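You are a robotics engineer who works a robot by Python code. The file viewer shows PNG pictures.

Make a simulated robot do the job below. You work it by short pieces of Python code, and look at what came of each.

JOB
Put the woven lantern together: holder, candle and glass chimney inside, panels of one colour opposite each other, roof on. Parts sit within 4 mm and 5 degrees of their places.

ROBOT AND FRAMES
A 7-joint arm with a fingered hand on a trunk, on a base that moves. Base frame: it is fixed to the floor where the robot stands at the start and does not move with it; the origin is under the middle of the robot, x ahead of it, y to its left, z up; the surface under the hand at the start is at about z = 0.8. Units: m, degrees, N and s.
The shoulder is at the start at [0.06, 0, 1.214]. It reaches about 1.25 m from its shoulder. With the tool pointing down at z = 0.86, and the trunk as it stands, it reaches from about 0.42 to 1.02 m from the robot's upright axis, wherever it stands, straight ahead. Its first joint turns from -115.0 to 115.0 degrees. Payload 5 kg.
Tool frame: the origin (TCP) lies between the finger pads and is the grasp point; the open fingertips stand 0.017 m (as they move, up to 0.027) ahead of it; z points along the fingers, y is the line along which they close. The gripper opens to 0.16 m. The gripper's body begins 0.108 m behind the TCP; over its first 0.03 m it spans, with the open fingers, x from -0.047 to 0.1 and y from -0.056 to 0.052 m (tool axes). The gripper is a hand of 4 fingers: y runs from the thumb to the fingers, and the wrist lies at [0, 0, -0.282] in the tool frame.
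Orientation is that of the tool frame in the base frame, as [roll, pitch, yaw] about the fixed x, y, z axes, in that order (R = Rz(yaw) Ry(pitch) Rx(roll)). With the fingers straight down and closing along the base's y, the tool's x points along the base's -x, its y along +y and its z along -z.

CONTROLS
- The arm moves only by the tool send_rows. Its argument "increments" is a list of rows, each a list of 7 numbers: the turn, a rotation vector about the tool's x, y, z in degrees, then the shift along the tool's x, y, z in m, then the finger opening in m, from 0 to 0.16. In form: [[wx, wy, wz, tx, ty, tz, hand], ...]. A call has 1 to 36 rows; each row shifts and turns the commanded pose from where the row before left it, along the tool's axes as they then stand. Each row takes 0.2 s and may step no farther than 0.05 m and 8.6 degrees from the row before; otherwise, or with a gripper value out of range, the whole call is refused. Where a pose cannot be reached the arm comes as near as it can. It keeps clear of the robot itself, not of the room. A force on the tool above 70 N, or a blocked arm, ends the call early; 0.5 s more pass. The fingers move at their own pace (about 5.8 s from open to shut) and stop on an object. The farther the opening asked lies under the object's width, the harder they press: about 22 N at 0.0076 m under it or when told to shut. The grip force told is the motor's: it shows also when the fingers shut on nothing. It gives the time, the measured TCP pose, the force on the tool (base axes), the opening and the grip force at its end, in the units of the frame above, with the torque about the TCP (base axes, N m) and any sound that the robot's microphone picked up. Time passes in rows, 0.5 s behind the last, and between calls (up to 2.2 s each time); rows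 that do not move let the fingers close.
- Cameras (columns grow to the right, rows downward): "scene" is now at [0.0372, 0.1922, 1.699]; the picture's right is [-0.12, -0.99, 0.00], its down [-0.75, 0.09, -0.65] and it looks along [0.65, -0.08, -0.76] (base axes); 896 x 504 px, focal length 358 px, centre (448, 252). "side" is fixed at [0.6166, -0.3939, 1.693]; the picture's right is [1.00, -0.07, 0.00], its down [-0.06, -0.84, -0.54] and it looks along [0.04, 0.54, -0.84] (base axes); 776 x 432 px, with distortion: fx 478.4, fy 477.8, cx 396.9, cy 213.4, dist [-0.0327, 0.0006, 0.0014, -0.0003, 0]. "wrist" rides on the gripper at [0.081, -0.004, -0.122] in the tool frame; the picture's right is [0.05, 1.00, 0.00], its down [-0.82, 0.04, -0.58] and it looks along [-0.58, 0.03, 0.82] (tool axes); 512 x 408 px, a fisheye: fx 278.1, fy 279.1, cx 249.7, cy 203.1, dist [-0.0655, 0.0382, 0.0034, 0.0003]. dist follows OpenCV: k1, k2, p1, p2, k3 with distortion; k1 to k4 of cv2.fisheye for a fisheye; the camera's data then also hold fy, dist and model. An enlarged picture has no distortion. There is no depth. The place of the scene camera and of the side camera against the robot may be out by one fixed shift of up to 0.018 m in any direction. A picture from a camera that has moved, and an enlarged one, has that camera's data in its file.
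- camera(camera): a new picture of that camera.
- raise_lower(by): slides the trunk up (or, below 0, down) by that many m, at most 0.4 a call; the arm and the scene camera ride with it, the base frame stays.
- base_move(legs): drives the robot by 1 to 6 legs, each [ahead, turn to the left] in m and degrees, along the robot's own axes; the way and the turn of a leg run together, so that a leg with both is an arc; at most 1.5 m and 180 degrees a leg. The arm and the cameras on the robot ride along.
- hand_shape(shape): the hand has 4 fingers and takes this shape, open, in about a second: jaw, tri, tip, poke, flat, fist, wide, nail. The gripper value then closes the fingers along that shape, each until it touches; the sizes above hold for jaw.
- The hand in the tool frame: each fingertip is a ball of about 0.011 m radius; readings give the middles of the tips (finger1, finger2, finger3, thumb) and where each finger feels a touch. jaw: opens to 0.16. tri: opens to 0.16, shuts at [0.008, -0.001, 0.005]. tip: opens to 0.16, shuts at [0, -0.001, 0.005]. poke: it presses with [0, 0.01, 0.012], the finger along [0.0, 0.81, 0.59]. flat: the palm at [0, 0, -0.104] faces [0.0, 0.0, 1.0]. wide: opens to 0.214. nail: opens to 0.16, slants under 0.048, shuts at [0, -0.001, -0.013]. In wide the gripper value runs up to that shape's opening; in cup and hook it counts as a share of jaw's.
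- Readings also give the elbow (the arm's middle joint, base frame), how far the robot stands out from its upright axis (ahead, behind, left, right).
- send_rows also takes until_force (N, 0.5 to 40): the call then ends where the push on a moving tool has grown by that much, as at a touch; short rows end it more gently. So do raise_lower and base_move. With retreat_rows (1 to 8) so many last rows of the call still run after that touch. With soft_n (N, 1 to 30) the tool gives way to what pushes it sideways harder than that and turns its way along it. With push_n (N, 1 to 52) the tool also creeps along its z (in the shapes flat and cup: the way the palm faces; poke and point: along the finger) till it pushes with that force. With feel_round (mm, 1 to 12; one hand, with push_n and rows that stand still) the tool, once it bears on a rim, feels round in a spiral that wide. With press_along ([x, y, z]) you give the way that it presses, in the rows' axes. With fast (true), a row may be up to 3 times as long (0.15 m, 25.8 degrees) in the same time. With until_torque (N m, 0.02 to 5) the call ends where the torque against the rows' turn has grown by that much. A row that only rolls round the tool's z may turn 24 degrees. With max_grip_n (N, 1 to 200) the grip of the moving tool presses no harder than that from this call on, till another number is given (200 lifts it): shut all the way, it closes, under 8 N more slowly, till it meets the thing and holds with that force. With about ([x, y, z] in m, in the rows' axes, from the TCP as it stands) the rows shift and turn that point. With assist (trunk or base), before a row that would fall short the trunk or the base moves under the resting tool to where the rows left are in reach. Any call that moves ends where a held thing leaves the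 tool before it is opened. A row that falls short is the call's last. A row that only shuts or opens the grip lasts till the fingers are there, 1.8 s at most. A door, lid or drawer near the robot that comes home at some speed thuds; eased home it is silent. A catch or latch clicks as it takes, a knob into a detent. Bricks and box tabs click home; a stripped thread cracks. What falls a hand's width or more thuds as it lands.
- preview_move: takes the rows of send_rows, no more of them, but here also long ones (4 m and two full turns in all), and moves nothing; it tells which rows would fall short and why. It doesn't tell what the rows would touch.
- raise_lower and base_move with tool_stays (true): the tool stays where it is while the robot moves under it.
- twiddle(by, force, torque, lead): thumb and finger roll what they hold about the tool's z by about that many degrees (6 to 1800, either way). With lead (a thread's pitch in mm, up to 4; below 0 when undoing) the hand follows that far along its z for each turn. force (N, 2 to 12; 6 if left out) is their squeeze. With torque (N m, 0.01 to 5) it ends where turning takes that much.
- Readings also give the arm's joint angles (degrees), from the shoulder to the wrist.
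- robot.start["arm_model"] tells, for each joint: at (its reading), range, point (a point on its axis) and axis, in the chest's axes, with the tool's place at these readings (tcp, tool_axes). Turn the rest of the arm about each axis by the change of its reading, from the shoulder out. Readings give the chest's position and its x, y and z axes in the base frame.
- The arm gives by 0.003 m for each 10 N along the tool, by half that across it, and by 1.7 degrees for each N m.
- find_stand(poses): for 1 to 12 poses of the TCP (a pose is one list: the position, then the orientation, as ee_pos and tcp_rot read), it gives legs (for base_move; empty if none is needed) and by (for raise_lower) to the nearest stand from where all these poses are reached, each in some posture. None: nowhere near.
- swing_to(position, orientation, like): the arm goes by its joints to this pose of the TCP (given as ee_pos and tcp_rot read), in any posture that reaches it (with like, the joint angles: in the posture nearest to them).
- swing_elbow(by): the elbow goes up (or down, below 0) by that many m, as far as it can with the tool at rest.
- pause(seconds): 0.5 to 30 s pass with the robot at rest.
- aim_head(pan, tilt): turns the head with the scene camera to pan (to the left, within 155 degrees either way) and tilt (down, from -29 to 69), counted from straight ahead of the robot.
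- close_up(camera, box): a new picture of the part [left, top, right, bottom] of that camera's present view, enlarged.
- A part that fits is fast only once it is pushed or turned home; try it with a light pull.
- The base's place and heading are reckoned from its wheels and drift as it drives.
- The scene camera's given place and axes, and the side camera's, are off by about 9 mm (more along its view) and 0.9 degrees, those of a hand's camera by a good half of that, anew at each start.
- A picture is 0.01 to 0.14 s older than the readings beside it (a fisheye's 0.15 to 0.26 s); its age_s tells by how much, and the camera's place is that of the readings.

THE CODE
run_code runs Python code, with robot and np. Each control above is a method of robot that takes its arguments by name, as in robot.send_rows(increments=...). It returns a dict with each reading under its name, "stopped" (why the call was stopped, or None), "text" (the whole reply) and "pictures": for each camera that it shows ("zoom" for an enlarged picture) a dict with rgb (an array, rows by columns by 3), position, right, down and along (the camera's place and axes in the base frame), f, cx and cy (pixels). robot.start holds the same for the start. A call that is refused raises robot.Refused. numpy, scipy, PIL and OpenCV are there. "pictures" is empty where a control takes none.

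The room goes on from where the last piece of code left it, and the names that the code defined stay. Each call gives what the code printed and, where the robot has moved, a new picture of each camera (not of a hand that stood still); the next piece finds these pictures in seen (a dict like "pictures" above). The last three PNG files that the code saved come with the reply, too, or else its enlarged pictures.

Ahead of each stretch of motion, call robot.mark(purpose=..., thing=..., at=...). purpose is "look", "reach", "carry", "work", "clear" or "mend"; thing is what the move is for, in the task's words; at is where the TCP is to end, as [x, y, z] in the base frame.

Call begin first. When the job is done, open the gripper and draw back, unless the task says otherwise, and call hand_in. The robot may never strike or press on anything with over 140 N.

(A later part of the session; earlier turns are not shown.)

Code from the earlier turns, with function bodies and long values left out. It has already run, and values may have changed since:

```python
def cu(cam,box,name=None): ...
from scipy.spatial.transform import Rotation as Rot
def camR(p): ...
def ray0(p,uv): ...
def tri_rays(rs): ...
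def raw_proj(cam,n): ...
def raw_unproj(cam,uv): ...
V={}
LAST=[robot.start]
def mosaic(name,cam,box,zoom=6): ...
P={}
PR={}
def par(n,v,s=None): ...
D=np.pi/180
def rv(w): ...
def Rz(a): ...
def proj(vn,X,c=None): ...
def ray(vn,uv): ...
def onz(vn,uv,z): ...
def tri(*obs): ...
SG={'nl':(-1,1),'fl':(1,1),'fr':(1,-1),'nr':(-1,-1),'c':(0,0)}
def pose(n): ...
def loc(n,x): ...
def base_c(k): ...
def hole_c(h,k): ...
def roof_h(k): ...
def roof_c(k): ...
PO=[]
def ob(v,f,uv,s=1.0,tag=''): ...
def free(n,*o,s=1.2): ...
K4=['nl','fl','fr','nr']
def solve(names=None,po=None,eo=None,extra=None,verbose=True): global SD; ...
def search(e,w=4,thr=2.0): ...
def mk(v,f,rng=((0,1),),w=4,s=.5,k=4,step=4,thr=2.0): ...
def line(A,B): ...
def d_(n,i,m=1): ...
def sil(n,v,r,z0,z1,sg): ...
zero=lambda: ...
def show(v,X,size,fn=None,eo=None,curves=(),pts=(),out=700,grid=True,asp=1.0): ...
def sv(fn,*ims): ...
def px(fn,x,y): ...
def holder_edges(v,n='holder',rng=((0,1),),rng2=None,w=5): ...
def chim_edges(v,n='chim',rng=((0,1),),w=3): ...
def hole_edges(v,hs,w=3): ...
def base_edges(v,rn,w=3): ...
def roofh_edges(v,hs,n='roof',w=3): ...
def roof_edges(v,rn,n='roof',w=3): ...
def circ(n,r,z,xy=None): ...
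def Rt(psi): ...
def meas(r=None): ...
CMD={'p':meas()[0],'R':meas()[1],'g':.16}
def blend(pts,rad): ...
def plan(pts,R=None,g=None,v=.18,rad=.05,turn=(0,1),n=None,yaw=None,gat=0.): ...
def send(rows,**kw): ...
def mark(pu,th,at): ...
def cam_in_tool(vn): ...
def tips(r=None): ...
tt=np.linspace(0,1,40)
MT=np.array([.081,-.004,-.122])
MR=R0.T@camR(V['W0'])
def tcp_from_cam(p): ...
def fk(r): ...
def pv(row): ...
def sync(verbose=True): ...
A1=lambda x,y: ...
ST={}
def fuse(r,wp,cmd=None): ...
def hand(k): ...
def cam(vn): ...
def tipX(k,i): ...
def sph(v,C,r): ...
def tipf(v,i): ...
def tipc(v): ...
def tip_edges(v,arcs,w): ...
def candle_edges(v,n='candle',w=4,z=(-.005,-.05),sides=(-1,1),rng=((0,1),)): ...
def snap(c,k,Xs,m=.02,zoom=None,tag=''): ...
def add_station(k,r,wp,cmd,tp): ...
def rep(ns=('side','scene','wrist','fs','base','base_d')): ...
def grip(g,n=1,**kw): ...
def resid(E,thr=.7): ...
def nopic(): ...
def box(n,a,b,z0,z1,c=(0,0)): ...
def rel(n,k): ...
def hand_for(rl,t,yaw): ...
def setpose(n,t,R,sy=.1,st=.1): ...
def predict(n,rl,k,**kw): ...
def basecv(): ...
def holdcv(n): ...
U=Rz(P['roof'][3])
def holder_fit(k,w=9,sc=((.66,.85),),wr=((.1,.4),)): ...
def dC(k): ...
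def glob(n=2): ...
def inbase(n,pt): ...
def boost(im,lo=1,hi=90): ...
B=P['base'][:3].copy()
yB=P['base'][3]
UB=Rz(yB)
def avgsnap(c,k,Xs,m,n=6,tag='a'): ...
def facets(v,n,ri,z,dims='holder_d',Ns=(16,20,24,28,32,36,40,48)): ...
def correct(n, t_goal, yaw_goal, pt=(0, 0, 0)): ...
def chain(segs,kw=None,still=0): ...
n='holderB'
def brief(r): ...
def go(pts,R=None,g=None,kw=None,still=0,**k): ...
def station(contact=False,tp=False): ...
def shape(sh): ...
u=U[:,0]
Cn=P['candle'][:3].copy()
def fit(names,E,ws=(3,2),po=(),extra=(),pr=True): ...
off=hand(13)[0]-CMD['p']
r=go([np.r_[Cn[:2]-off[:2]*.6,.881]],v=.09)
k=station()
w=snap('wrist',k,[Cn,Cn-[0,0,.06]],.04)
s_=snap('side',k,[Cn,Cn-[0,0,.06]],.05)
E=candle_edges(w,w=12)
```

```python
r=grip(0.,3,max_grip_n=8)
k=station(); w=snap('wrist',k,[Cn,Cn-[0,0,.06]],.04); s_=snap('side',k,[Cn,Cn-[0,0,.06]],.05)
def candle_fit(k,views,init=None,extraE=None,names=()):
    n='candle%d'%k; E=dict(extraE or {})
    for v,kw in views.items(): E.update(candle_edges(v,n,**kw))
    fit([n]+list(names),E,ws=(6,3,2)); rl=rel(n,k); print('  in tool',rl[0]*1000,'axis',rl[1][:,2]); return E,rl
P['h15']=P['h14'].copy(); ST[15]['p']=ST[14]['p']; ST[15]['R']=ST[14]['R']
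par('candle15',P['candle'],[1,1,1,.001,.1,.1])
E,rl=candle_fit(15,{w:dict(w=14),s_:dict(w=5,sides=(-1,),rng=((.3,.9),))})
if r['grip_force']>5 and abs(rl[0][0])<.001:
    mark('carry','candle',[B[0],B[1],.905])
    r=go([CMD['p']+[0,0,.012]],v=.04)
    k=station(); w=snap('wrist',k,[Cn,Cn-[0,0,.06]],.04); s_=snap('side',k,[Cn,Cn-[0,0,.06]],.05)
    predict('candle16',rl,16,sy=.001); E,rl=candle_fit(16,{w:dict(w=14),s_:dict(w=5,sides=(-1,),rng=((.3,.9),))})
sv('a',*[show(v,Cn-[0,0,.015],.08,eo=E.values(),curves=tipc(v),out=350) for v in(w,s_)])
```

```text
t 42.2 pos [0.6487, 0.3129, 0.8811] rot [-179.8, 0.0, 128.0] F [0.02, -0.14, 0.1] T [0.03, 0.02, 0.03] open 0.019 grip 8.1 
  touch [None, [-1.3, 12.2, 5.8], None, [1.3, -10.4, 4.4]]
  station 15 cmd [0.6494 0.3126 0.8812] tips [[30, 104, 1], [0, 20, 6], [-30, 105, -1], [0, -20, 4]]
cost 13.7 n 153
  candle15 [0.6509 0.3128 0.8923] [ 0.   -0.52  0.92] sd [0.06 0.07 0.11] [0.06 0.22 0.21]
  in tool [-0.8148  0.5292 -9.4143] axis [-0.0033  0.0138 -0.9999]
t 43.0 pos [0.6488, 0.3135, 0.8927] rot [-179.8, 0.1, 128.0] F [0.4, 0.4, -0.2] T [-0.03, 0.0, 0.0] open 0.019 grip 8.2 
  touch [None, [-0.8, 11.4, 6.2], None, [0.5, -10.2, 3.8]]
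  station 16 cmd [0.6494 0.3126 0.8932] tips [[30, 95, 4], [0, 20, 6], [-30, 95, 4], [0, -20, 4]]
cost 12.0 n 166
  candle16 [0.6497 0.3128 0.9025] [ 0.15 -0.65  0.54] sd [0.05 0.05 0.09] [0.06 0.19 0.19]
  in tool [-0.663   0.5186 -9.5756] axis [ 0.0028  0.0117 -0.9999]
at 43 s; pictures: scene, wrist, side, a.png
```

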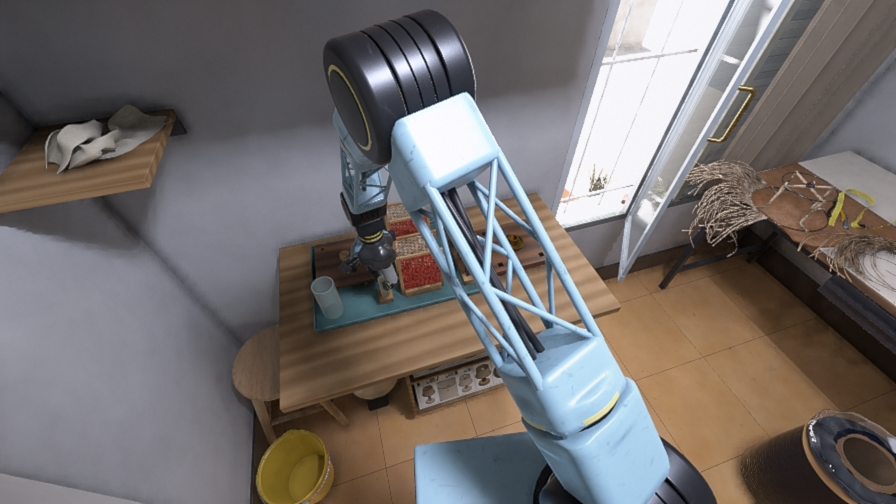

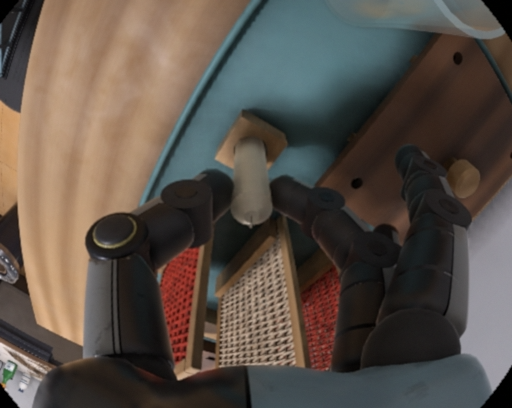

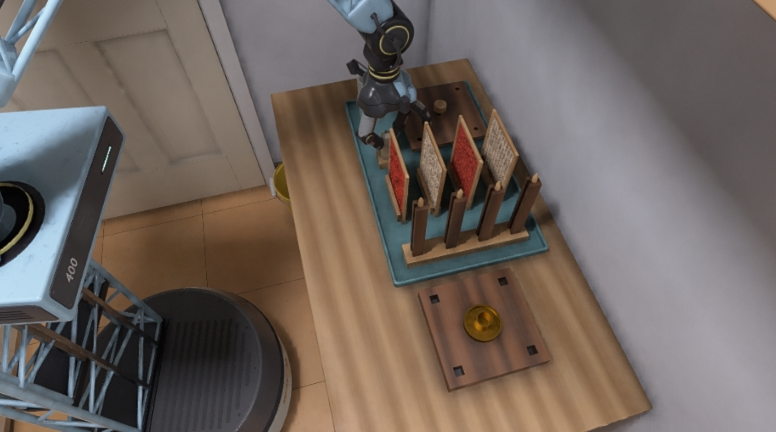

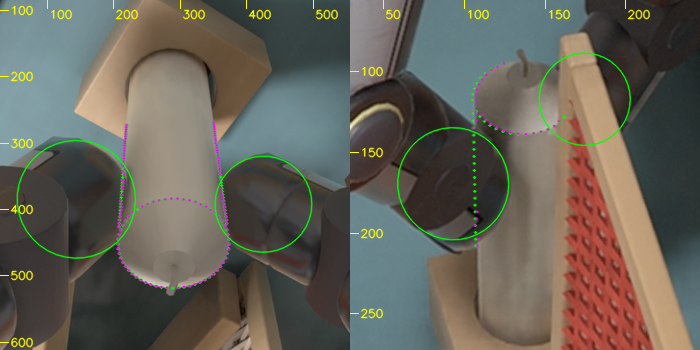

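```python
HB=P['holderB'][:3].copy(); p0=CMD['p']
pt=HB+[0,0,.082+.012]-CMD['R']@rl[0]
r=go([[p0[0],p0[1],1.135],[pt[0],pt[1],1.135],pt],v=.17,rad=[.10,.07])
def base_station(k,Xs,wh=('nl','nr','fr'),ch=('nl','nr')):
    w=snap('wrist',k,list(Xs)+[hole_c(h,'c')() for h in wh],.025); c=snap('scene',k,list(Xs)+[hole_c(h,'c')() for h in K4],.04)
    E={}; E.update(hole_edges(w,wh,w=10)); E.update(hole_edges(c,ch,w=4)); fit(['h%d'%k,'d_C%d'%k],E,ws=(7,3,2),pr=False); return w,c,E
k=station(); X=hand(k)[0]
w,c,E0=base_station(k,[X+[0,0,.015],B],wh=('nl','nr'))
predict('candle%d'%k,rl,k,sy=.001)
E0.update({kk:e for kk,e in holder_edges(w,'holderB',w=5,rng=((.2,.5),)).items() if kk[2]>=2}); E0.update({kk:e for kk,e in holder_edges(c,'holderB',w=3,rng=((.2,.7),)).items()})
E,rl=candle_fit(k,{w:dict(w=14,z=(-.03,-.075)),c:dict(w=5,z=(-.035,-.075),rng=None)},extraE=E0,names=['h%d'%k,'d_C%d'%k])
n='candle%d'%k; print('bottom',inbase(n,[0,0,-.08]),'top',inbase(n,[0,0,0]),hand(k)[0]-CMD['p'])
sv('a',*[show(v,X-[0,0,z],s_,eo=E.values(),curves=[circ(n,d_('candle_d',0),lambda:-.082)(tt)],out=450,asp=.8) for v,z,s_ in((w,.03,.085),(c,.05,.12))])
```

```text
t 49.1 pos [0.7981, -0.0996, 0.9438] rot [-180.0, 0.1, 128.1] F [0.5, 0.2, -0.6] T [0.01, -0.02, 0.0] open 0.019 grip 8.4 
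  touch [None, [-0.8, 12.3, 5.4], None, [1.5, -10.0, 4.1]]
  station 17 cmd [ 0.7973 -0.1     0.9442] tips [[30, 95, 4], [0, 20, 6], [-30, 95, 4], [0, -20, 4]]
cost 18.9 n 694
  candle17 [ 0.7985 -0.1     0.9551] [ 0.13 -0.41  0.73] sd [0.25 0.16 0.29] [0.06 0.16 0.16]
  in tool [-0.4301  0.538  -9.8448] axis [-0.0043  0.0124 -0.9999]
bottom [-1.5919 -0.3488 45.5203] top [ -0.4882   0.0263 125.5118] [ 0.0005 -0.      0.0011]
at 49 s; pictures: scene, wrist, side, a.png
```

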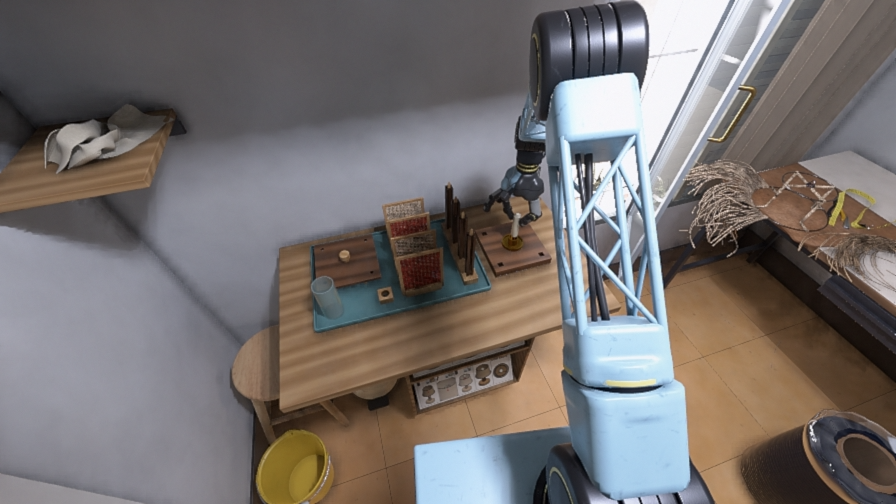

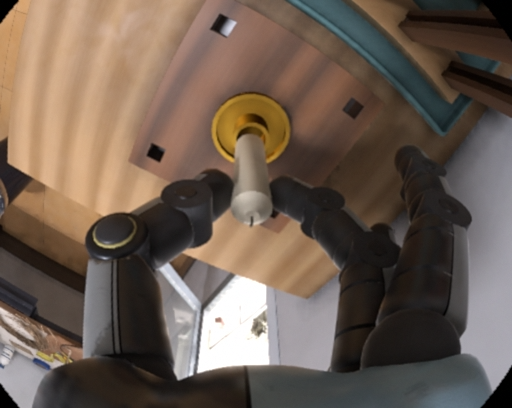

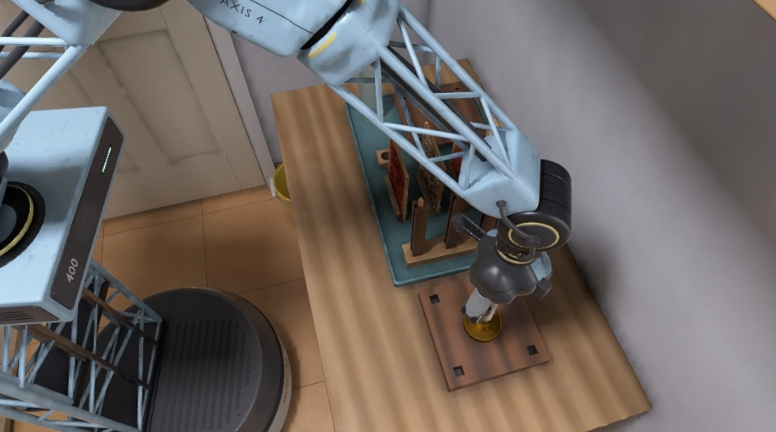

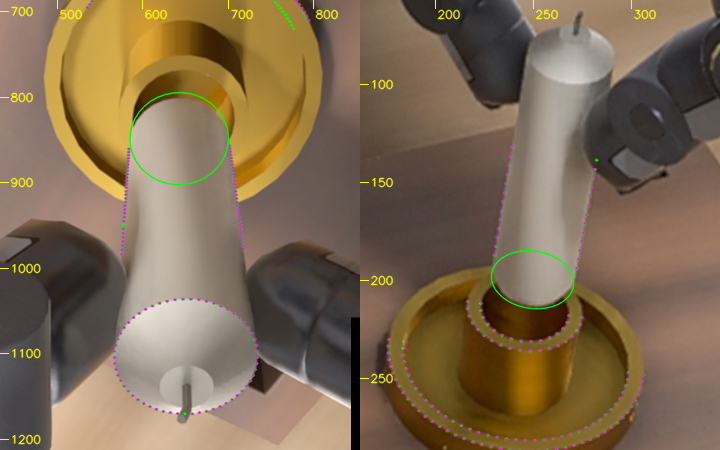

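```python
p1,R1=correct(n,HB+[0,0,.005],P[n][3],(0,0,-.08))
r=chain([dict(pts=[p1],R=R1,n=3,v=.025),dict(pts=[p1-[0,0,.036]],v=.017)],kw=dict(until_force=3.5))
k=station(); X=hand(k)[0]
w,c,E0=base_station(k,[X+[0,0,.015],B],wh=('nl','nr'))
predict('candle%d'%k,rl,k,sy=.001)
E,rl=candle_fit(k,{w:dict(w=14,z=(-.03,-.05)),c:dict(w=5,z=(-.035,-.05),rng=((0,1),))},extraE=E0,names=['h%d'%k,'d_C%d'%k])
n='candle%d'%k; print('bottom',inbase(n,[0,0,-.08]),'top',inbase(n,[0,0,0]),hand(k)[0]-CMD['p'])
sv('a',*[show(v,X-[0,0,z],s_,eo=E.values(),out=300,asp=.8) for v,z,s_ in((w,.02,.085),(c,.04,.12))])
```

```text
t 52.5 pos [0.799, -0.1001, 0.9078] rot [179.4, 0.0, 128.1] F [0.2, 0.5, 1.1] T [0.01, -0.01, 0.01] open 0.0191 grip 8.8 STOPPED stopped in row 14: the force on the tool changed by as much as was asked; the commanded pose now lies on the row's line, as far along as the tool got
  touch [None, [-0.9, 12.0, 6.0], None, [0.9, -9.4, 3.7]]
  station 18 cmd [ 0.798  -0.0999  0.907 ] tips [[30, 95, 4], [0, 20, 6], [-30, 95, 4], [0, -20, 4]]
cost 14.5 n 510
  candle18 [ 0.7996 -0.0995  0.917 ] [ 0.15  0.05 -0.04] sd [0.21 0.15 0.26] [0.06 0.17 0.19]
  in tool [ -0.4864   0.4431 -10.0964] axis [-0.0027  0.0123 -0.9999]
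bottom [0.7132 0.3627 7.4617] top [ 0.6525  0.3083 87.4617] [ 0.0011  0.0006 -0.    ]
at 52 s; pictures: scene, wrist, side, a.png
```

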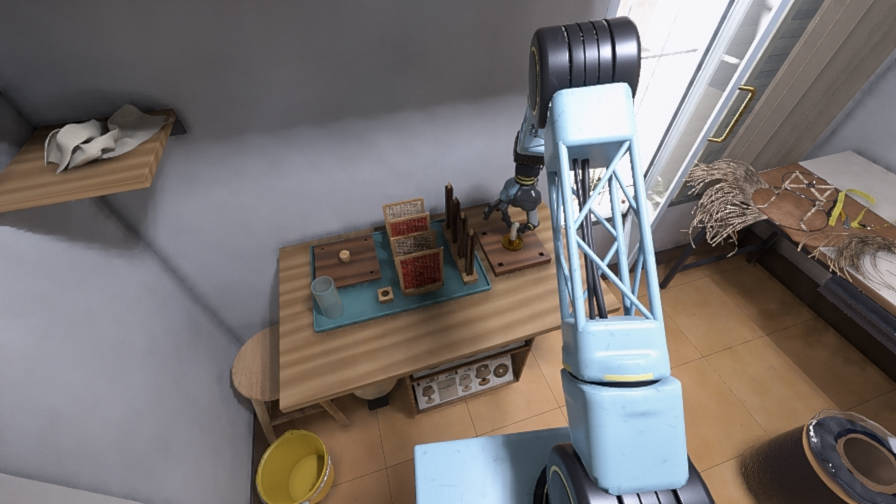

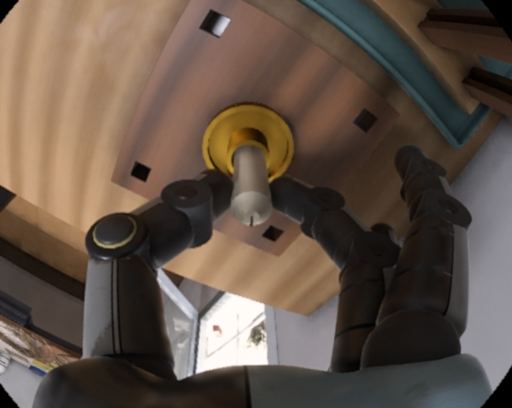

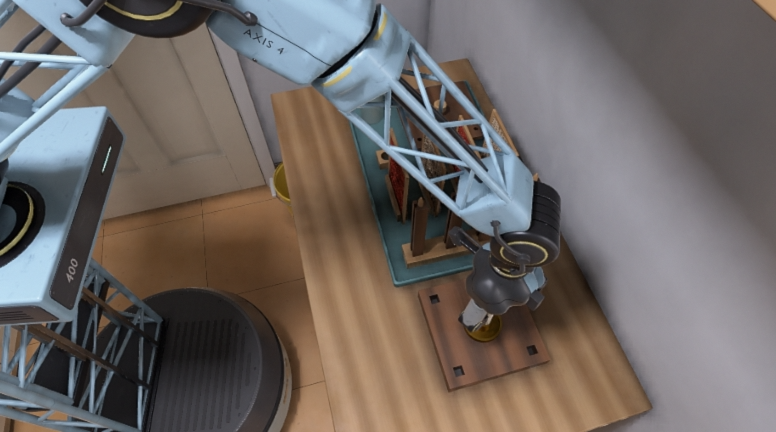

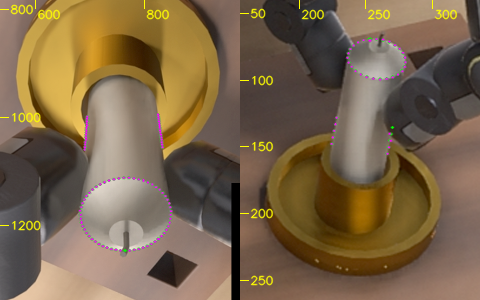

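```python
import warnings; warnings.filterwarnings('ignore')
def hand_spheres(k):
    p,R=hand(k); S=[]
    for i,t in enumerate(ST[k]['tips']):
        sg=-1 if i==3 else 1; b=np.array([t[0],sg*.036,-.105]); d=t-b; L=np.linalg.norm(d); L1,L2=.064,.072
        a=min((L1*L1-L2*L2+L*L)/(2*L),L1); h=np.sqrt(max(L1*L1-a*a,0)); e=d/L; kn=b+e*a+sg*h*np.array([0,e[2],-e[1]])
        r0=.019 if i==3 else .0135; r1=.0135 if i==3 else .0115
        S+=[(b+(kn-b)*f,r0) for f in np.linspace(0,1,7)]+[(kn+(t-kn)*f,r0 if f<.75 else r1) for f in np.linspace(0,1,9)]
    S+=[(np.array([0,0,z]),.045) for z in np.arange(-.36,-.16,.02)]
    return [(p+R@c,r) for c,r in S],[(p+R@[0,0,-.135],R,np.array([.055,.058,.038]))],[(p+R@[.075,0,-.128],R,np.array([.028,.016,.02]))]
BOX={}
def vis(v,X,skip=None):
    o,Rc,_,_=cam(v); d=X-o; L=np.linalg.norm(d,axis=1); d=d/L[:,None]; uv=proj(v,X); h,w=V[v]['rgb'].shape[:2]
    ok=(uv[:,0]>6)&(uv[:,1]>6)&(uv[:,0]<w-6)&(uv[:,1]<h-6)&(d@Rc[:,2]>.2)
    S,Bx,Cb=hand_spheres(V[v]['st'])
    for c,r in S:
        s=d@(c-o); ok&=~((s<L+r*.3)&(s>0)&(((c-o)**2).sum()-s*s<r*r))
    bs=([] if V[v]['cam']=='wrist' else Bx+Cb)+[f() for n,f in BOX.items() if n!=skip]
    for c,R,hs in bs:
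        oo=(o-c)@R; dd=d@R+1e-12; t1=(-hs-oo)/dd; t2=(hs-oo)/dd; tn=np.minimum(t1,t2).max(1); tf=np.maximum(t1,t2).min(1)
        ok&=~((tn<tf)&(tn<L-.002)&(tn>0))
    return ok
def mkv(E,key,v,f,rng=((.08,.92),),skip=None,w=4,s=.5,k=4,step=4,thr=1.5):
    ts=[]
    for a,b in rng:
        L=np.linalg.norm(np.diff(proj(v,f(np.linspace(a,b,20))),axis=0),axis=1).sum(); ts.append(np.linspace(a,b,int(np.clip(L/step,4,60))))
    t=np.concatenate(ts); t=t[vis(v,f(t),skip)]
    if len(t)>=3: E[key]=search(dict(v=v,f=f,t0=t,s=s,k=k),w,thr)
def hole_edges(v,hs,w=3):
    E={}
    for h in hs:
        for i in range(4): mkv(E,(v,'hole',h,i),v,line(hole_c(h,K4[i]),hole_c(h,K4[(i+1)%4])),((.15,.85),),w=w,k=2,step=2)
    return E
def base_edges(v,w=3):
    E={}
    for i in range(4): mkv(E,(v,'base',i),v,line(base_c(K4[i]),base_c(K4[(i+1)%4])),((.03,.97),),w=w)
    return E
par('post_d',[.0125,.0045,.007,.170,.004,.022,.0075,.02],.003) # a, g, gd, H, pin r, pin h, tenon half, tenon length
def pl(n,fx): return lambda: loc(n,fx(*P['post_d'][:4]))
PV=[(lambda a,g,d,H:(-a,-a),[(-1,0),(0,-1)]),(lambda a,g,d,H:(a,-a),[(1,0),(0,-1)]),(lambda a,g,d,H:(a,a),[(1,0),(0,1)]),(lambda a,g,d,H:(g,a),[(0,1)]),
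    (lambda a,g,d,H:(-g,a),[(0,1)]),(lambda a,g,d,H:(-a,a),[(-1,0),(0,1)]),(lambda a,g,d,H:(-a,g),[(-1,0)]),(lambda a,g,d,H:(-a,-g),[(-1,0)])]
def pvx(n,i,lv): return pl(n,lambda a,g,d,H:(*PV[i][0](a,g,d,H),-H*lv))
def post_edges(v,n,skip=None,w=4,bottom=True,tenon=False):
    E={}; t,R=pose(n); o=(cam(v)[0]-t)@R; a=P['post_d'][0]; dist=np.linalg.norm(o+[0,0,.08])
    front=lambda nn:(o[:2]@nn-a)/dist
    for i,(f,ns) in enumerate(PV):
        fr=[front(np.array(q)) for q in ns]
        if max(fr)>(.12 if len(ns)==1 else .0) and not(len(ns)==2 and 0<min(fr)<.08): mkv(E,(v,n,'v',i),v,line(pvx(n,i,0),pvx(n,i,1)),((.02,.98),),skip,w,k=8)
    for i,j,nn in [(0,1,(0,-1)),(1,2,(1,0)),(2,3,(0,1)),(4,5,(0,1)),(5,6,(-1,0)),(7,0,(-1,0))]:
        if front(np.array(nn))>-.25 or i>1: mkv(E,(v,n,'t',i),v,line(pvx(n,i,0),pvx(n,j,0)),((.2,.8),),skip,min(w,4) if V[v]['cam']!='wrist' else w,k=2,step=2)
        if bottom and front(np.array(nn))>.12: mkv(E,(v,n,'b',i),v,line(pvx(n,i,1),pvx(n,j,1)),((.2,.8),),skip,min(w,4),k=2,step=2)
    return E
def postbox(n): return lambda:(loc(n,[0,0,-P['post_d'][3]/2]),pose(n)[1],np.array([P['post_d'][0]+.001]*2+[P['post_d'][3]/2+.001]))
po=[]
for i,(a,b,c,d) in enumerate(zip([(490,916),(723,866),(952,816),(1177,768)],[(561,902),(794,851),(1023,802),(1246,754)],[(469,1193),(670,1147),(867,1102),(1060,1058)],[(532,1178),(733,1133),(928,1089),(1121,1045)])):
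    n='post%d'%(i+1); par(n,np.r_[P['Xpin%d'%(i+1)]-[0,0,.022],9.7*D,0,0],[1,1,1,.05,.02,.02]); BOX[n]=postbox(n)
    po+=[('S0',pvx(n,0,0),np.array(a),1,''),('S0',pvx(n,1,0),np.array(b),1,''),('S0',pvx(n,0,1),np.array(c),1,''),('S0',pvx(n,1,1),np.array(d),1,'')]
    po+=[(o[0],(lambda n=n:loc(n,[0,0,P['post_d'][5]])),o[2],1.5,'') for o in PO if o[4]=='pin%d'%(i+1)]
PN=['post%d'%i for i in(1,2,3,4)]
solve(PN+['post_d'],po,[],[])
E={}
for n in PN:
    for v in('S0','C0'): E.update(post_edges(v,n,n,w=3))
fit(PN+['post_d'],E,po=po)
sv('a',show('S0',P['post2'][:3]-[0,0,.01],.06,eo=E.values(),out=400,asp=.8),show('C0',P['post2'][:3]-[0,0,.01],.06,eo=E.values(),out=400,asp=.8))
```

```text
cost 7.9 n 80
cost 127.2 n 3036
  post1 [0.6933 0.0598 1.0014] [ 9.58  0.02 -0.06] sd [0.04 0.05 0.09] [0.15 0.03 0.02]
  post2 [0.7623 0.0717 1.0013] [ 9.67  0.01 -0.06] sd [0.04 0.05 0.09] [0.16 0.03 0.03]
  post3 [0.8313 0.0835 1.0013] [ 9.32  0.02 -0.09] sd [0.05 0.05 0.09] [0.18 0.03 0.03]
  post4 [0.9003 0.0954 1.0013] [ 9.32 -0.01 -0.08] sd [0.05 0.05 0.09] [0.18 0.03 0.03]
  post_d [0.0109 0.0038 0.007  0.1693 0.004  0.0202 0.0075 0.02  ] [0.     0.     0.003  0.0001 0.003  0.0003 0.003  0.003 ]
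at 52 s; pictures: a.png
```

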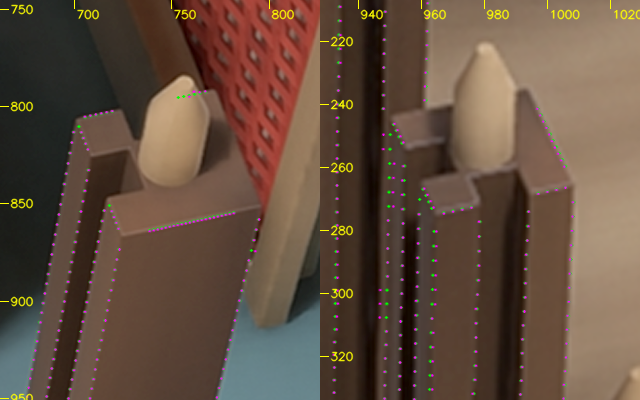

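```python
P['post_d'][:4]=[.011,.0039,.006,.1697]
for n in PN: P[n][3:]=[9.6*D,0,0]
par('candleB',P['candle18'],[1,1,1,.001,.1,.1])
BOX['candleB']=lambda:(B+[0,0,.05],UB,np.array([.012,.012,.05])); BOX['holderB']=lambda:(B+[0,0,.006],UB,np.array([.033,.033,.006]))
mark('clear','candle',[CMD['p'][0],CMD['p'][1],1.0])
r=grip(.042,1)
T=P['post4'][:3].copy(); p0=CMD['p']
mark('reach','post',[T[0],T[1],.971])
r=go([[p0[0],p0[1],1.085],[T[0]-.0005,T[1]-.0005,1.085],[T[0]-.0005,T[1]-.0005,1.025]],Rt(9.6),v=.17,rad=[.06,.04],turn=(.15,.8))
def rack_station(n,others):
    k=station(); T=P[n][:3]
    w=snap('wrist',k,[T+[0,0,.02],T-[0,0,.17]]+[P[o][:3]-[0,0,z] for o in others for z in(0,.17)],.025); s_=snap('side',k,[T,T-[0,0,.17],hand(k)[0]],.06)
    E={}
    for m in [n]+others: E.update(post_edges(w,m,m,w=10))
    fit(['h%d'%k],E,ws=(7,4,2)); print('  post in tool',rel(n,k)[0]*1000,'hand-cmd',(hand(k)[0]-CMD['p'])*1000,Rot.from_matrix(hand(k)[1]@CMD['R'].T).as_rotvec()/D); return k,w,s_,E
k,w,s_,E=rack_station('post4',['post3'])
sv('a',show(w,T-[0.02,0,.04],.17,eo=E.values(),curves=tipc(w),out=500,asp=.6),show(s_,T,.16,curves=tipc(s_),out=500,asp=.7))
```

```text
t 54.2 pos [0.799, -0.1002, 0.9075] rot [179.4, 0.0, 128.1] F [0.02, -0.07, 0.48] T [0.01, -0.02, -0.01] open 0.0423 grip 0.2 
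t 57.7 pos [0.8995, 0.0955, 1.0251] rot [-179.8, 0.2, -170.7] F [-0.4, 0.5, 0.2] T [-0.01, -0.02, 0.0] open 0.0423 grip 0.1 
  station 19 cmd [0.8997 0.0949 1.0251] tips [[30, 125, -15], [0, 31, 6], [-30, 125, -15], [0, -33, 4]]
cost 25.4 n 533
  post in tool [-1.0378 -0.4174 23.3833] hand-cmd [-0.5027  0.7927 -0.387 ] [-0.1176 -0.1056 -0.1518]
at 58 s; pictures: scene, wrist, side, a.png
```

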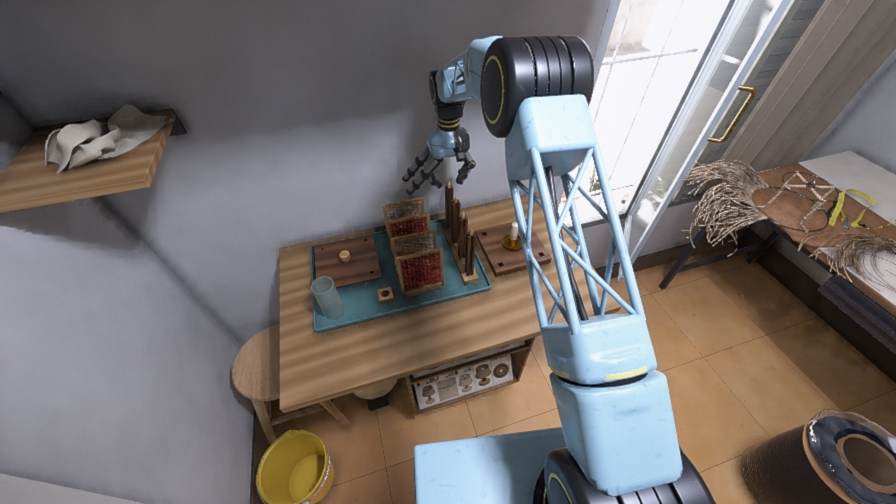

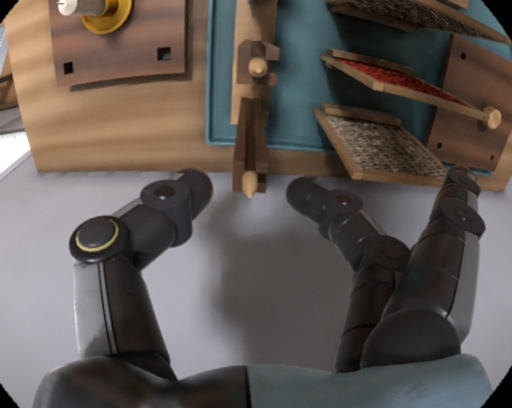

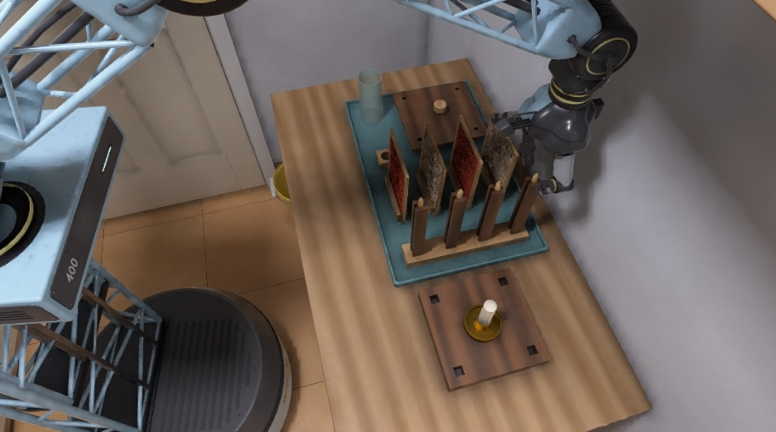

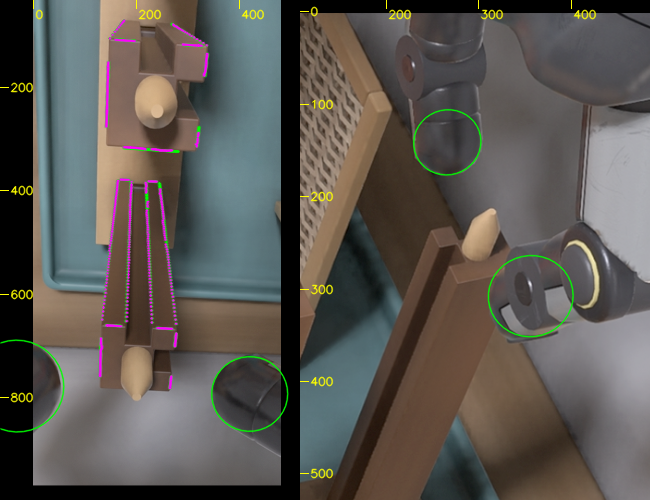

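```python
def post_fit(k,n,views,E0=None,names=(),w=10,dims=False):
    E=dict(E0 or {})
    for v in views: E.update(post_edges(v,n,None,w=w if v[0]=='W' else 4))
    fit([n]+list(names)+(['post_d'] if dims else []),E,ws=(5,3,2)); rl=rel(n,k)
    print('  in tool',rl[0]*1000,'axis',rl[1][:,2],'yaw',round(np.arctan2(rl[1][1,0],rl[1][0,0])/D,2)); return E,rl
def take_post(n,k,ycen,others):
    t=rel(n,k)[0]; p=CMD['p']+CMD['R']@np.array([t[0],t[1]-ycen,0]); p[2]=.972
    r=go([p],g=.036,v=.07)
    r=grip(0.,3,max_grip_n=12)
    if r['grip_force']<8 or not .015<r['opening']<.026: return None
    mark('carry','post',DEST)
    r=go([CMD['p']+[0,0,.04]],v=.025,kw=dict(until_force=8))
    k=station(); T=P[n][:3]+[0,0,CMD['p'][2]-.972]; BOX.pop(n)
    Xs=[T+[0,0,.02],T-[0,0,.2]]
    w=snap('wrist',k,Xs+[P[o][:3]-[0,0,z] for o in others for z in(0,.17)],.025); s_=snap('side',k,Xs,.04); c=snap('scene',k,Xs+[hole_c(h,'c')() for h in K4],.04)
    E=hole_edges(c,['nl','fl'],w=4)
    for m in others: E.update(post_edges(w,m,m,w=10))
    fit(['h%d'%k,'d_C%d'%k],E,ws=(7,4,2),pr=False)
    m='post_%d'%k; par(m,np.r_[T,P[n][3:]],[1,1,1,.1,.1,.1])
    E,rl=post_fit(k,m,[w,s_,c],E,['h%d'%k,'d_C%d'%k])
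    sv('a',show(w,T-[0,0,.045],.12,eo=E.values(),out=500,asp=.45),*[show(v,T-[0,0,.09],s,eo=E.values(),out=500,asp=.5) for v,s in((s_,.14),(c,.18))])
    return k,m,rl
DEST=hole_c('fr','c')()+[0,0,.14]
k,m,rl=take_post('post4',k,.0009,['post3'])
sv('b',*[boost(show(v+str(k),loc(m,[0,0,-.18]),.05,out=330,curves=box(m,.0075,.0075,-.19,-.19)),1,99) for v in 'WSC'])
```

```text
t 59.1 pos [0.9007, 0.0942, 0.9721] rot [-179.9, 0.2, -170.7] F [0.6, -0.4, -0.5] T [-0.01, 0.0, 0.01] open 0.0355 grip 0.1 
t 61.0 pos [0.9007, 0.0944, 0.9722] rot [-179.9, 0.2, -170.7] F [-0.03, 0.25, 0.39] T [0.06, 0.0, 0.0] open 0.0182 grip 12.5 
  touch [None, [0.1, 12.2, 5.8], None, [0.4, -10.3, 4.2]]
t 63.3 pos [0.9014, 0.095, 1.0127] rot [-179.8, 0.2, -170.7] F [0.4, 0.5, -0.8] T [0.0, 0.0, 0.02] open 0.018 grip 11.8 
  touch [None, [-0.7, 11.9, 5.1], None, [-0.2, -9.7, 4.4]]
  station 20 cmd [0.9008 0.0937 1.0126] tips [[30, 99, 3], [0, 19, 6], [-30, 95, 4], [0, -20, 4]]
cost 79.0 n 1295
  post_20 [0.9002 0.0954 1.0423] [ 9.23 -1.02  0.  ] sd [0.08 0.11 0.16] [0.13 0.03 0.03]
  in tool [ -0.7669   0.6688 -30.2371] axis [-0.0078  0.0158 -0.9998] yaw -179.74
at 63 s; pictures: scene, wrist, side, a.png, b.png
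```

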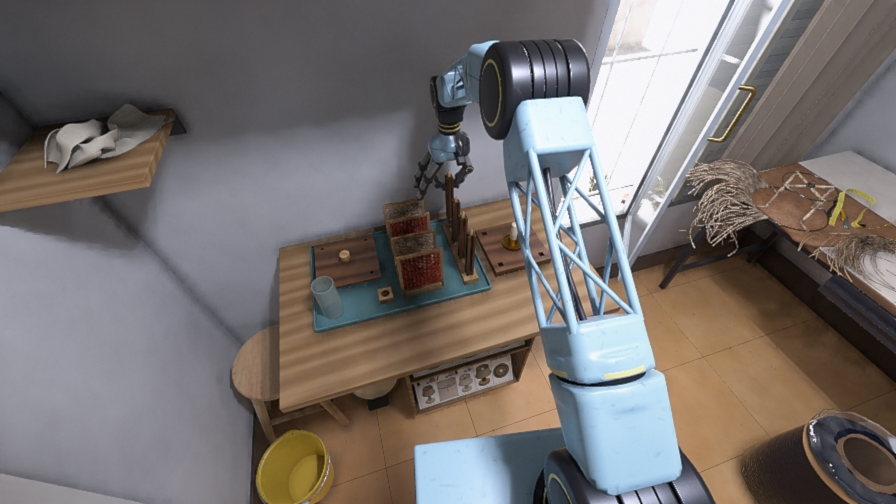

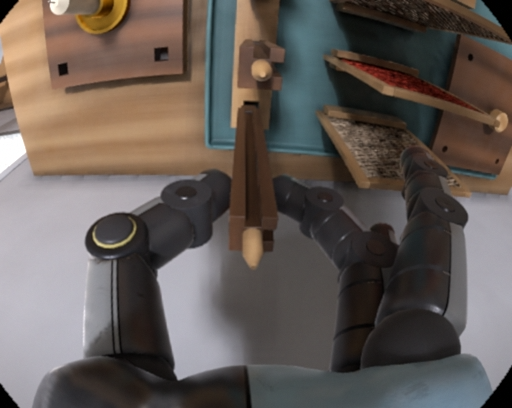

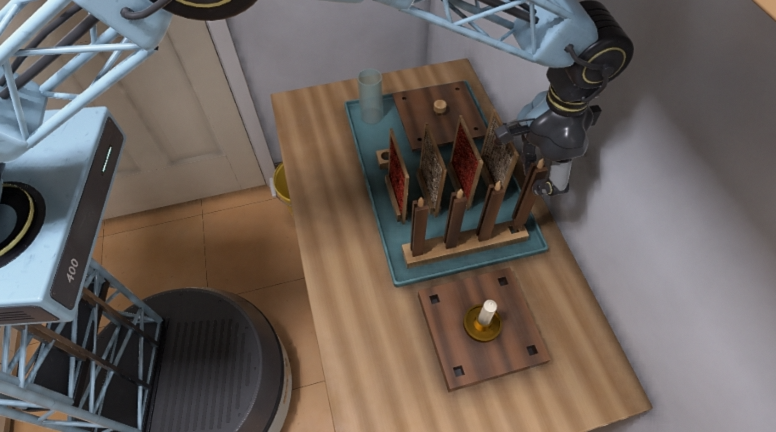

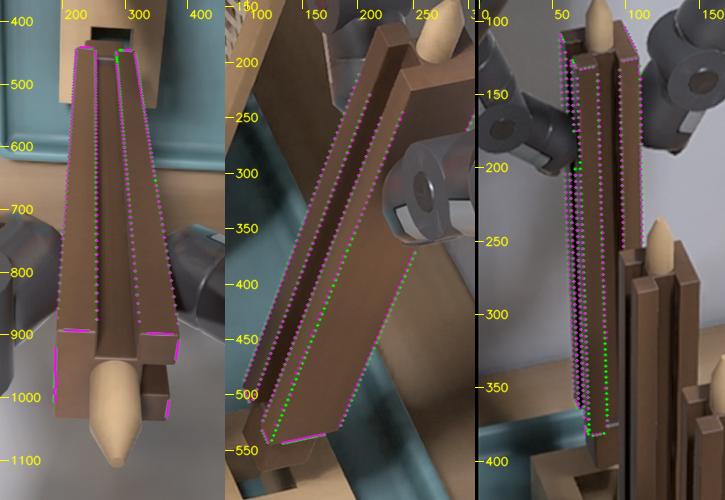

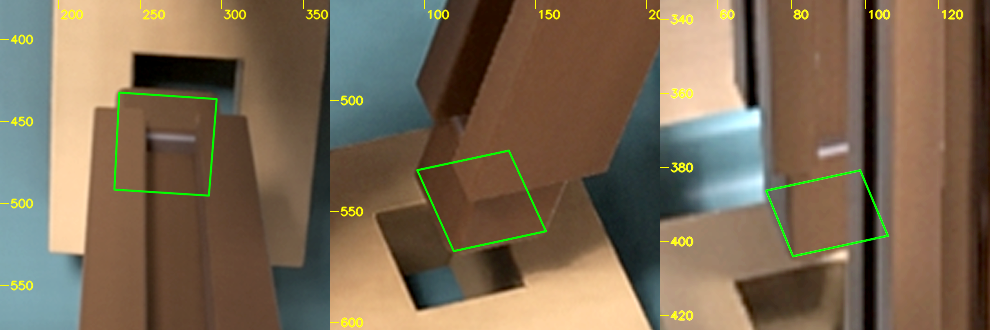

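```python
P['post_d'][6:]=[.0076,.022]; PR['post_d']=(P['post_d'].copy(),np.ones(8)*.001)
_pe=post_edges
def tn(n,k_,lv): return lambda: loc(n,np.r_[np.array(SG[k_])*P['post_d'][6],-P['post_d'][3]-lv*P['post_d'][7]])
def post_edges(v,n,skip=None,w=4,bottom=True):
    E=_pe(v,n,skip,w,bottom)
    if n.startswith('post_'):
        t,R=pose(n); o=(cam(v)[0]-t)@R; dist=np.linalg.norm(o+[0,0,.18]); BOX['_']=postbox(n); BOX['_b']=lambda:(B-[0,0,.011],UB,np.array([.095,.095,.013]))
        for i in range(4):
            a,b=K4[i],K4[(i+1)%4]; nn=(np.array(SG[a])+SG[b])/2
            if (o[:2]@nn-.0076)/dist>.15:
                mkv(E,(v,n,'tb',i),v,line(tn(n,a,1),tn(n,b,1)),((.15,.85),),None,min(w,4),k=3,step=2)
                for q in(a,b): mkv(E,(v,n,'tv',q),v,line(tn(n,q,0),tn(n,q,1)),((.1,.9),),None,min(w,4),k=3,step=2)
        BOX.pop('_'); BOX.pop('_b')
    return E
E={}
for v in 'WSC': E.update(post_edges(v+'20','post_20',w=3))
E.update(post_edges('W20','post3','post3',w=3)); fit(['post_20','post_d','h20'],E); rl=rel('post_20',20)
TIP=lambda:(0,0,-P['post_d'][3]-P['post_d'][7])
FREE=list(K4); PLACED=[]
def post_station(rl,h,yaw,img=True):
    k=station(); m='post_%d'%k; predict(m,rl,k); Hh=hole_c(h,'c')()
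    Xs=[loc(m,[0,0,.02]),Hh]; o,Rc=hand(k)[0]+hand(k)[1]@MT,hand(k)[1]@MR
    inview=lambda X:(lambda Y:Y[2]>0 and -.85<Y[1]/Y[2]<.6 and abs(Y[0]/Y[2])<.9)((X-o)@Rc)
    al=[hole_c(q,'c')() for q in K4]
    w=snap('wrist',k,Xs+[X for X in al+[B] if inview(X)],.035); s_=snap('side',k,Xs+al,.04); c=snap('scene',k,Xs+al,.04)
    E=hole_edges(c,FREE,w=4); E.update(base_edges(c,w=3)); BOX['_h']=lambda:(loc(m,[0,0,-.097]),pose(m)[1],np.array([.013,.013,.099]))
    E.update(hole_edges(w,FREE,w=10)); E.update(base_edges(w,w=8))
    for q in PLACED: E.update(post_edges(w,q,q,w=8))
    BOX.pop('_h')
    fit(['h%d'%k,'d_C%d'%k],E,ws=(6,3,2),pr=False); predict(m,rl,k)
    E,rl=post_fit(k,m,[w,s_,c],E,['h%d'%k,'d_C%d'%k])
    print('  TIP-hole (u,v,z)',(loc(m,TIP())-Hh)@UB*1000,'yaw err',((P[m][3]-yaw)/D+180)%360-180,'hand-cmd',(hand(k)[0]-CMD['p'])*1000)
    if img: sv('a',*[show(v,Hh+[0,0,.015],.055,eo=E.values(),out=280,grid=False) for v in(w,s_,c)])
    else: nopic()
    return k,m,rl
def carry_post(rl,h,yaw,dyaw,via=(),zc=1.06,turn=(.15,.85),v=.15):
    pt,Rg=hand_for(rl,hole_c(h,'c')()-TIP()+[0,0,.005],yaw); p0=CMD['p']
    return go([[p0[0],p0[1],zc]]+[[a[0],a[1],zc] for a in via]+[[pt[0],pt[1],zc],pt],Rg,v=v,rad=.04,turn=turn,yaw=dyaw)
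r=carry_post(rl,'fr',yB,0,zc=1.04,v=.12)
k,m,rl=post_station(rl,'fr',yB)
```

```text
cost 71.9 n 1315
  post_20 [0.9002 0.0954 1.0422] [ 9.36 -1.06  0.03] sd [0.07 0.05 0.13] [0.11 0.03 0.03]
  post_d [0.0109 0.0038 0.006  0.1692 0.004  0.0202 0.0076 0.0224] [0.     0.     0.001  0.0002 0.001  0.001  0.0001 0.0002]
t 66.7 pos [0.88, -0.156, 0.9959] rot [179.1, 0.5, -169.4] F [-0.2, 0.5, -0.3] T [0.0, 0.0, 0.01] open 0.018 grip 12.0 
  touch [None, [-0.1, 12.0, 6.4], None, [0.5, -10.2, 3.7]]
  station 21 cmd [ 0.8802 -0.1559  0.9959] tips [[30, 99, 3], [0, 19, 6], [-30, 95, 4], [0, -20, 4]]
cost 69.5 n 1689
  post_21 [ 0.8795 -0.1553  1.0253] [10.6   0.04  0.  ] sd [0.11 0.1  0.15] [0.11 0.03 0.04]
  in tool [ -0.7025   0.8181 -30.2638] axis [-0.0095  0.0179 -0.9998] yaw 179.95
  TIP-hole (u,v,z) [-1.1192  0.7979  4.1276] yaw err -0.039601654268039965 hand-cmd [-1.0426  0.2424 -0.868 ]
at 67 s; pictures: scene, wrist, side, a.png
```

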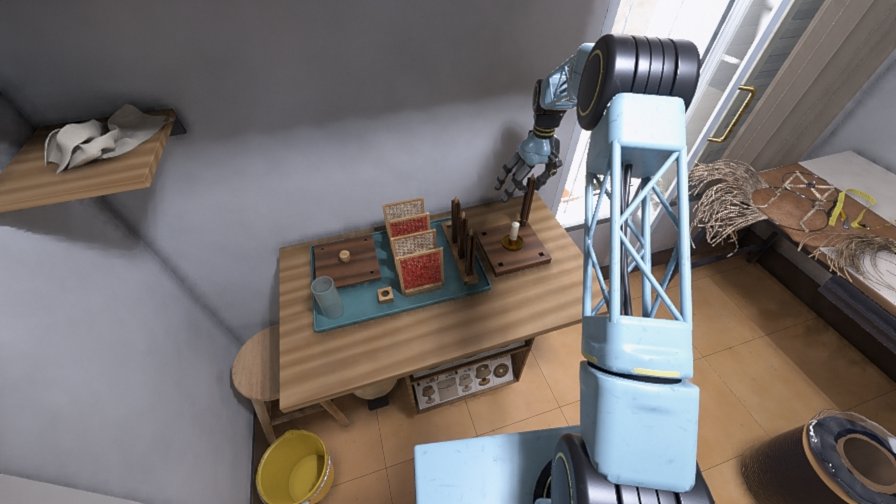

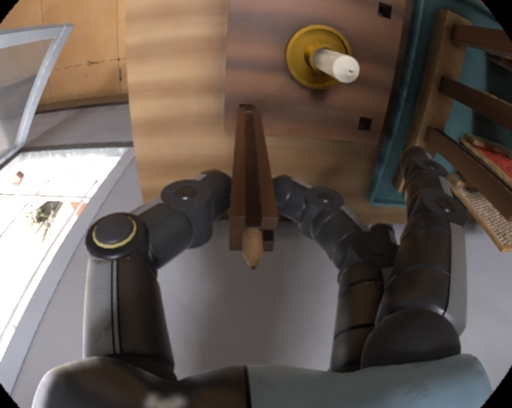

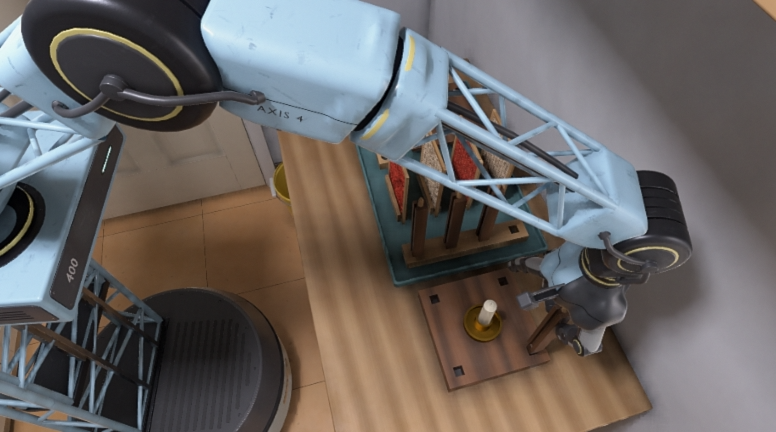

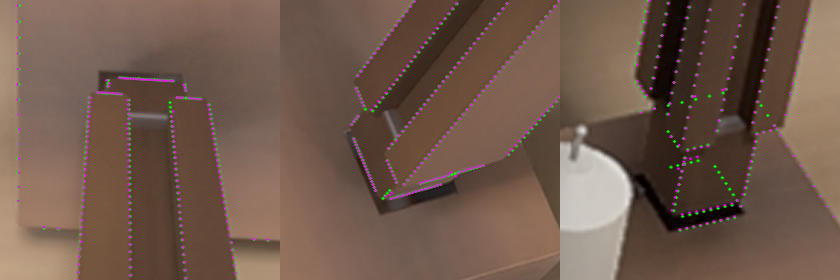

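```python
def insert_post(m,h,yaw,F=6):
    Hh=hole_c(h,'c')(); p1,R1=correct(m,Hh+[0,0,.002],yaw,TIP())
    return chain([dict(pts=[p1],R=R1,n=2,v=.025),dict(pts=[p1-[0,0,.029]],v=.015)],kw=dict(until_force=F))
r=insert_post(m,'fr',yB)
k,m,rl=post_station(rl,'fr',yB)
```

```text
t 70.1 pos [0.8822, -0.1557, 0.9688] rot [179.1, 0.5, -169.4] F [-0.6, -0.6, 1.2] T [0.0, 0.01, 0.0] open 0.0178 grip 11.9 STOPPED stopped in row 14: the force on the tool changed by as much as was asked; the commanded pose now lies on the row's line, as far along as the tool got
  touch [None, [-0.2, 10.9, 6.3], None, [-0.3, -11.0, 3.6]]
  station 22 cmd [ 0.8817 -0.1559  0.9687] tips [[30, 96, 4], [0, 19, 6], [-30, 95, 4], [0, -21, 4]]
cost 53.6 n 1542
  post_22 [ 0.882  -0.1557  0.9992] [10.5  -0.02  0.32] sd [0.12 0.1  0.15] [0.11 0.03 0.04]
  in tool [ -0.5222   0.6045 -31.0597] axis [-0.0154  0.0172 -0.9997] yaw -179.89
  TIP-hole (u,v,z) [  0.1468  -0.0542 -21.9664] yaw err -0.14614014769867367 hand-cmd [ 0.0608  0.1066 -0.5469]
at 70 s; pictures: scene, wrist, side, a.png
```

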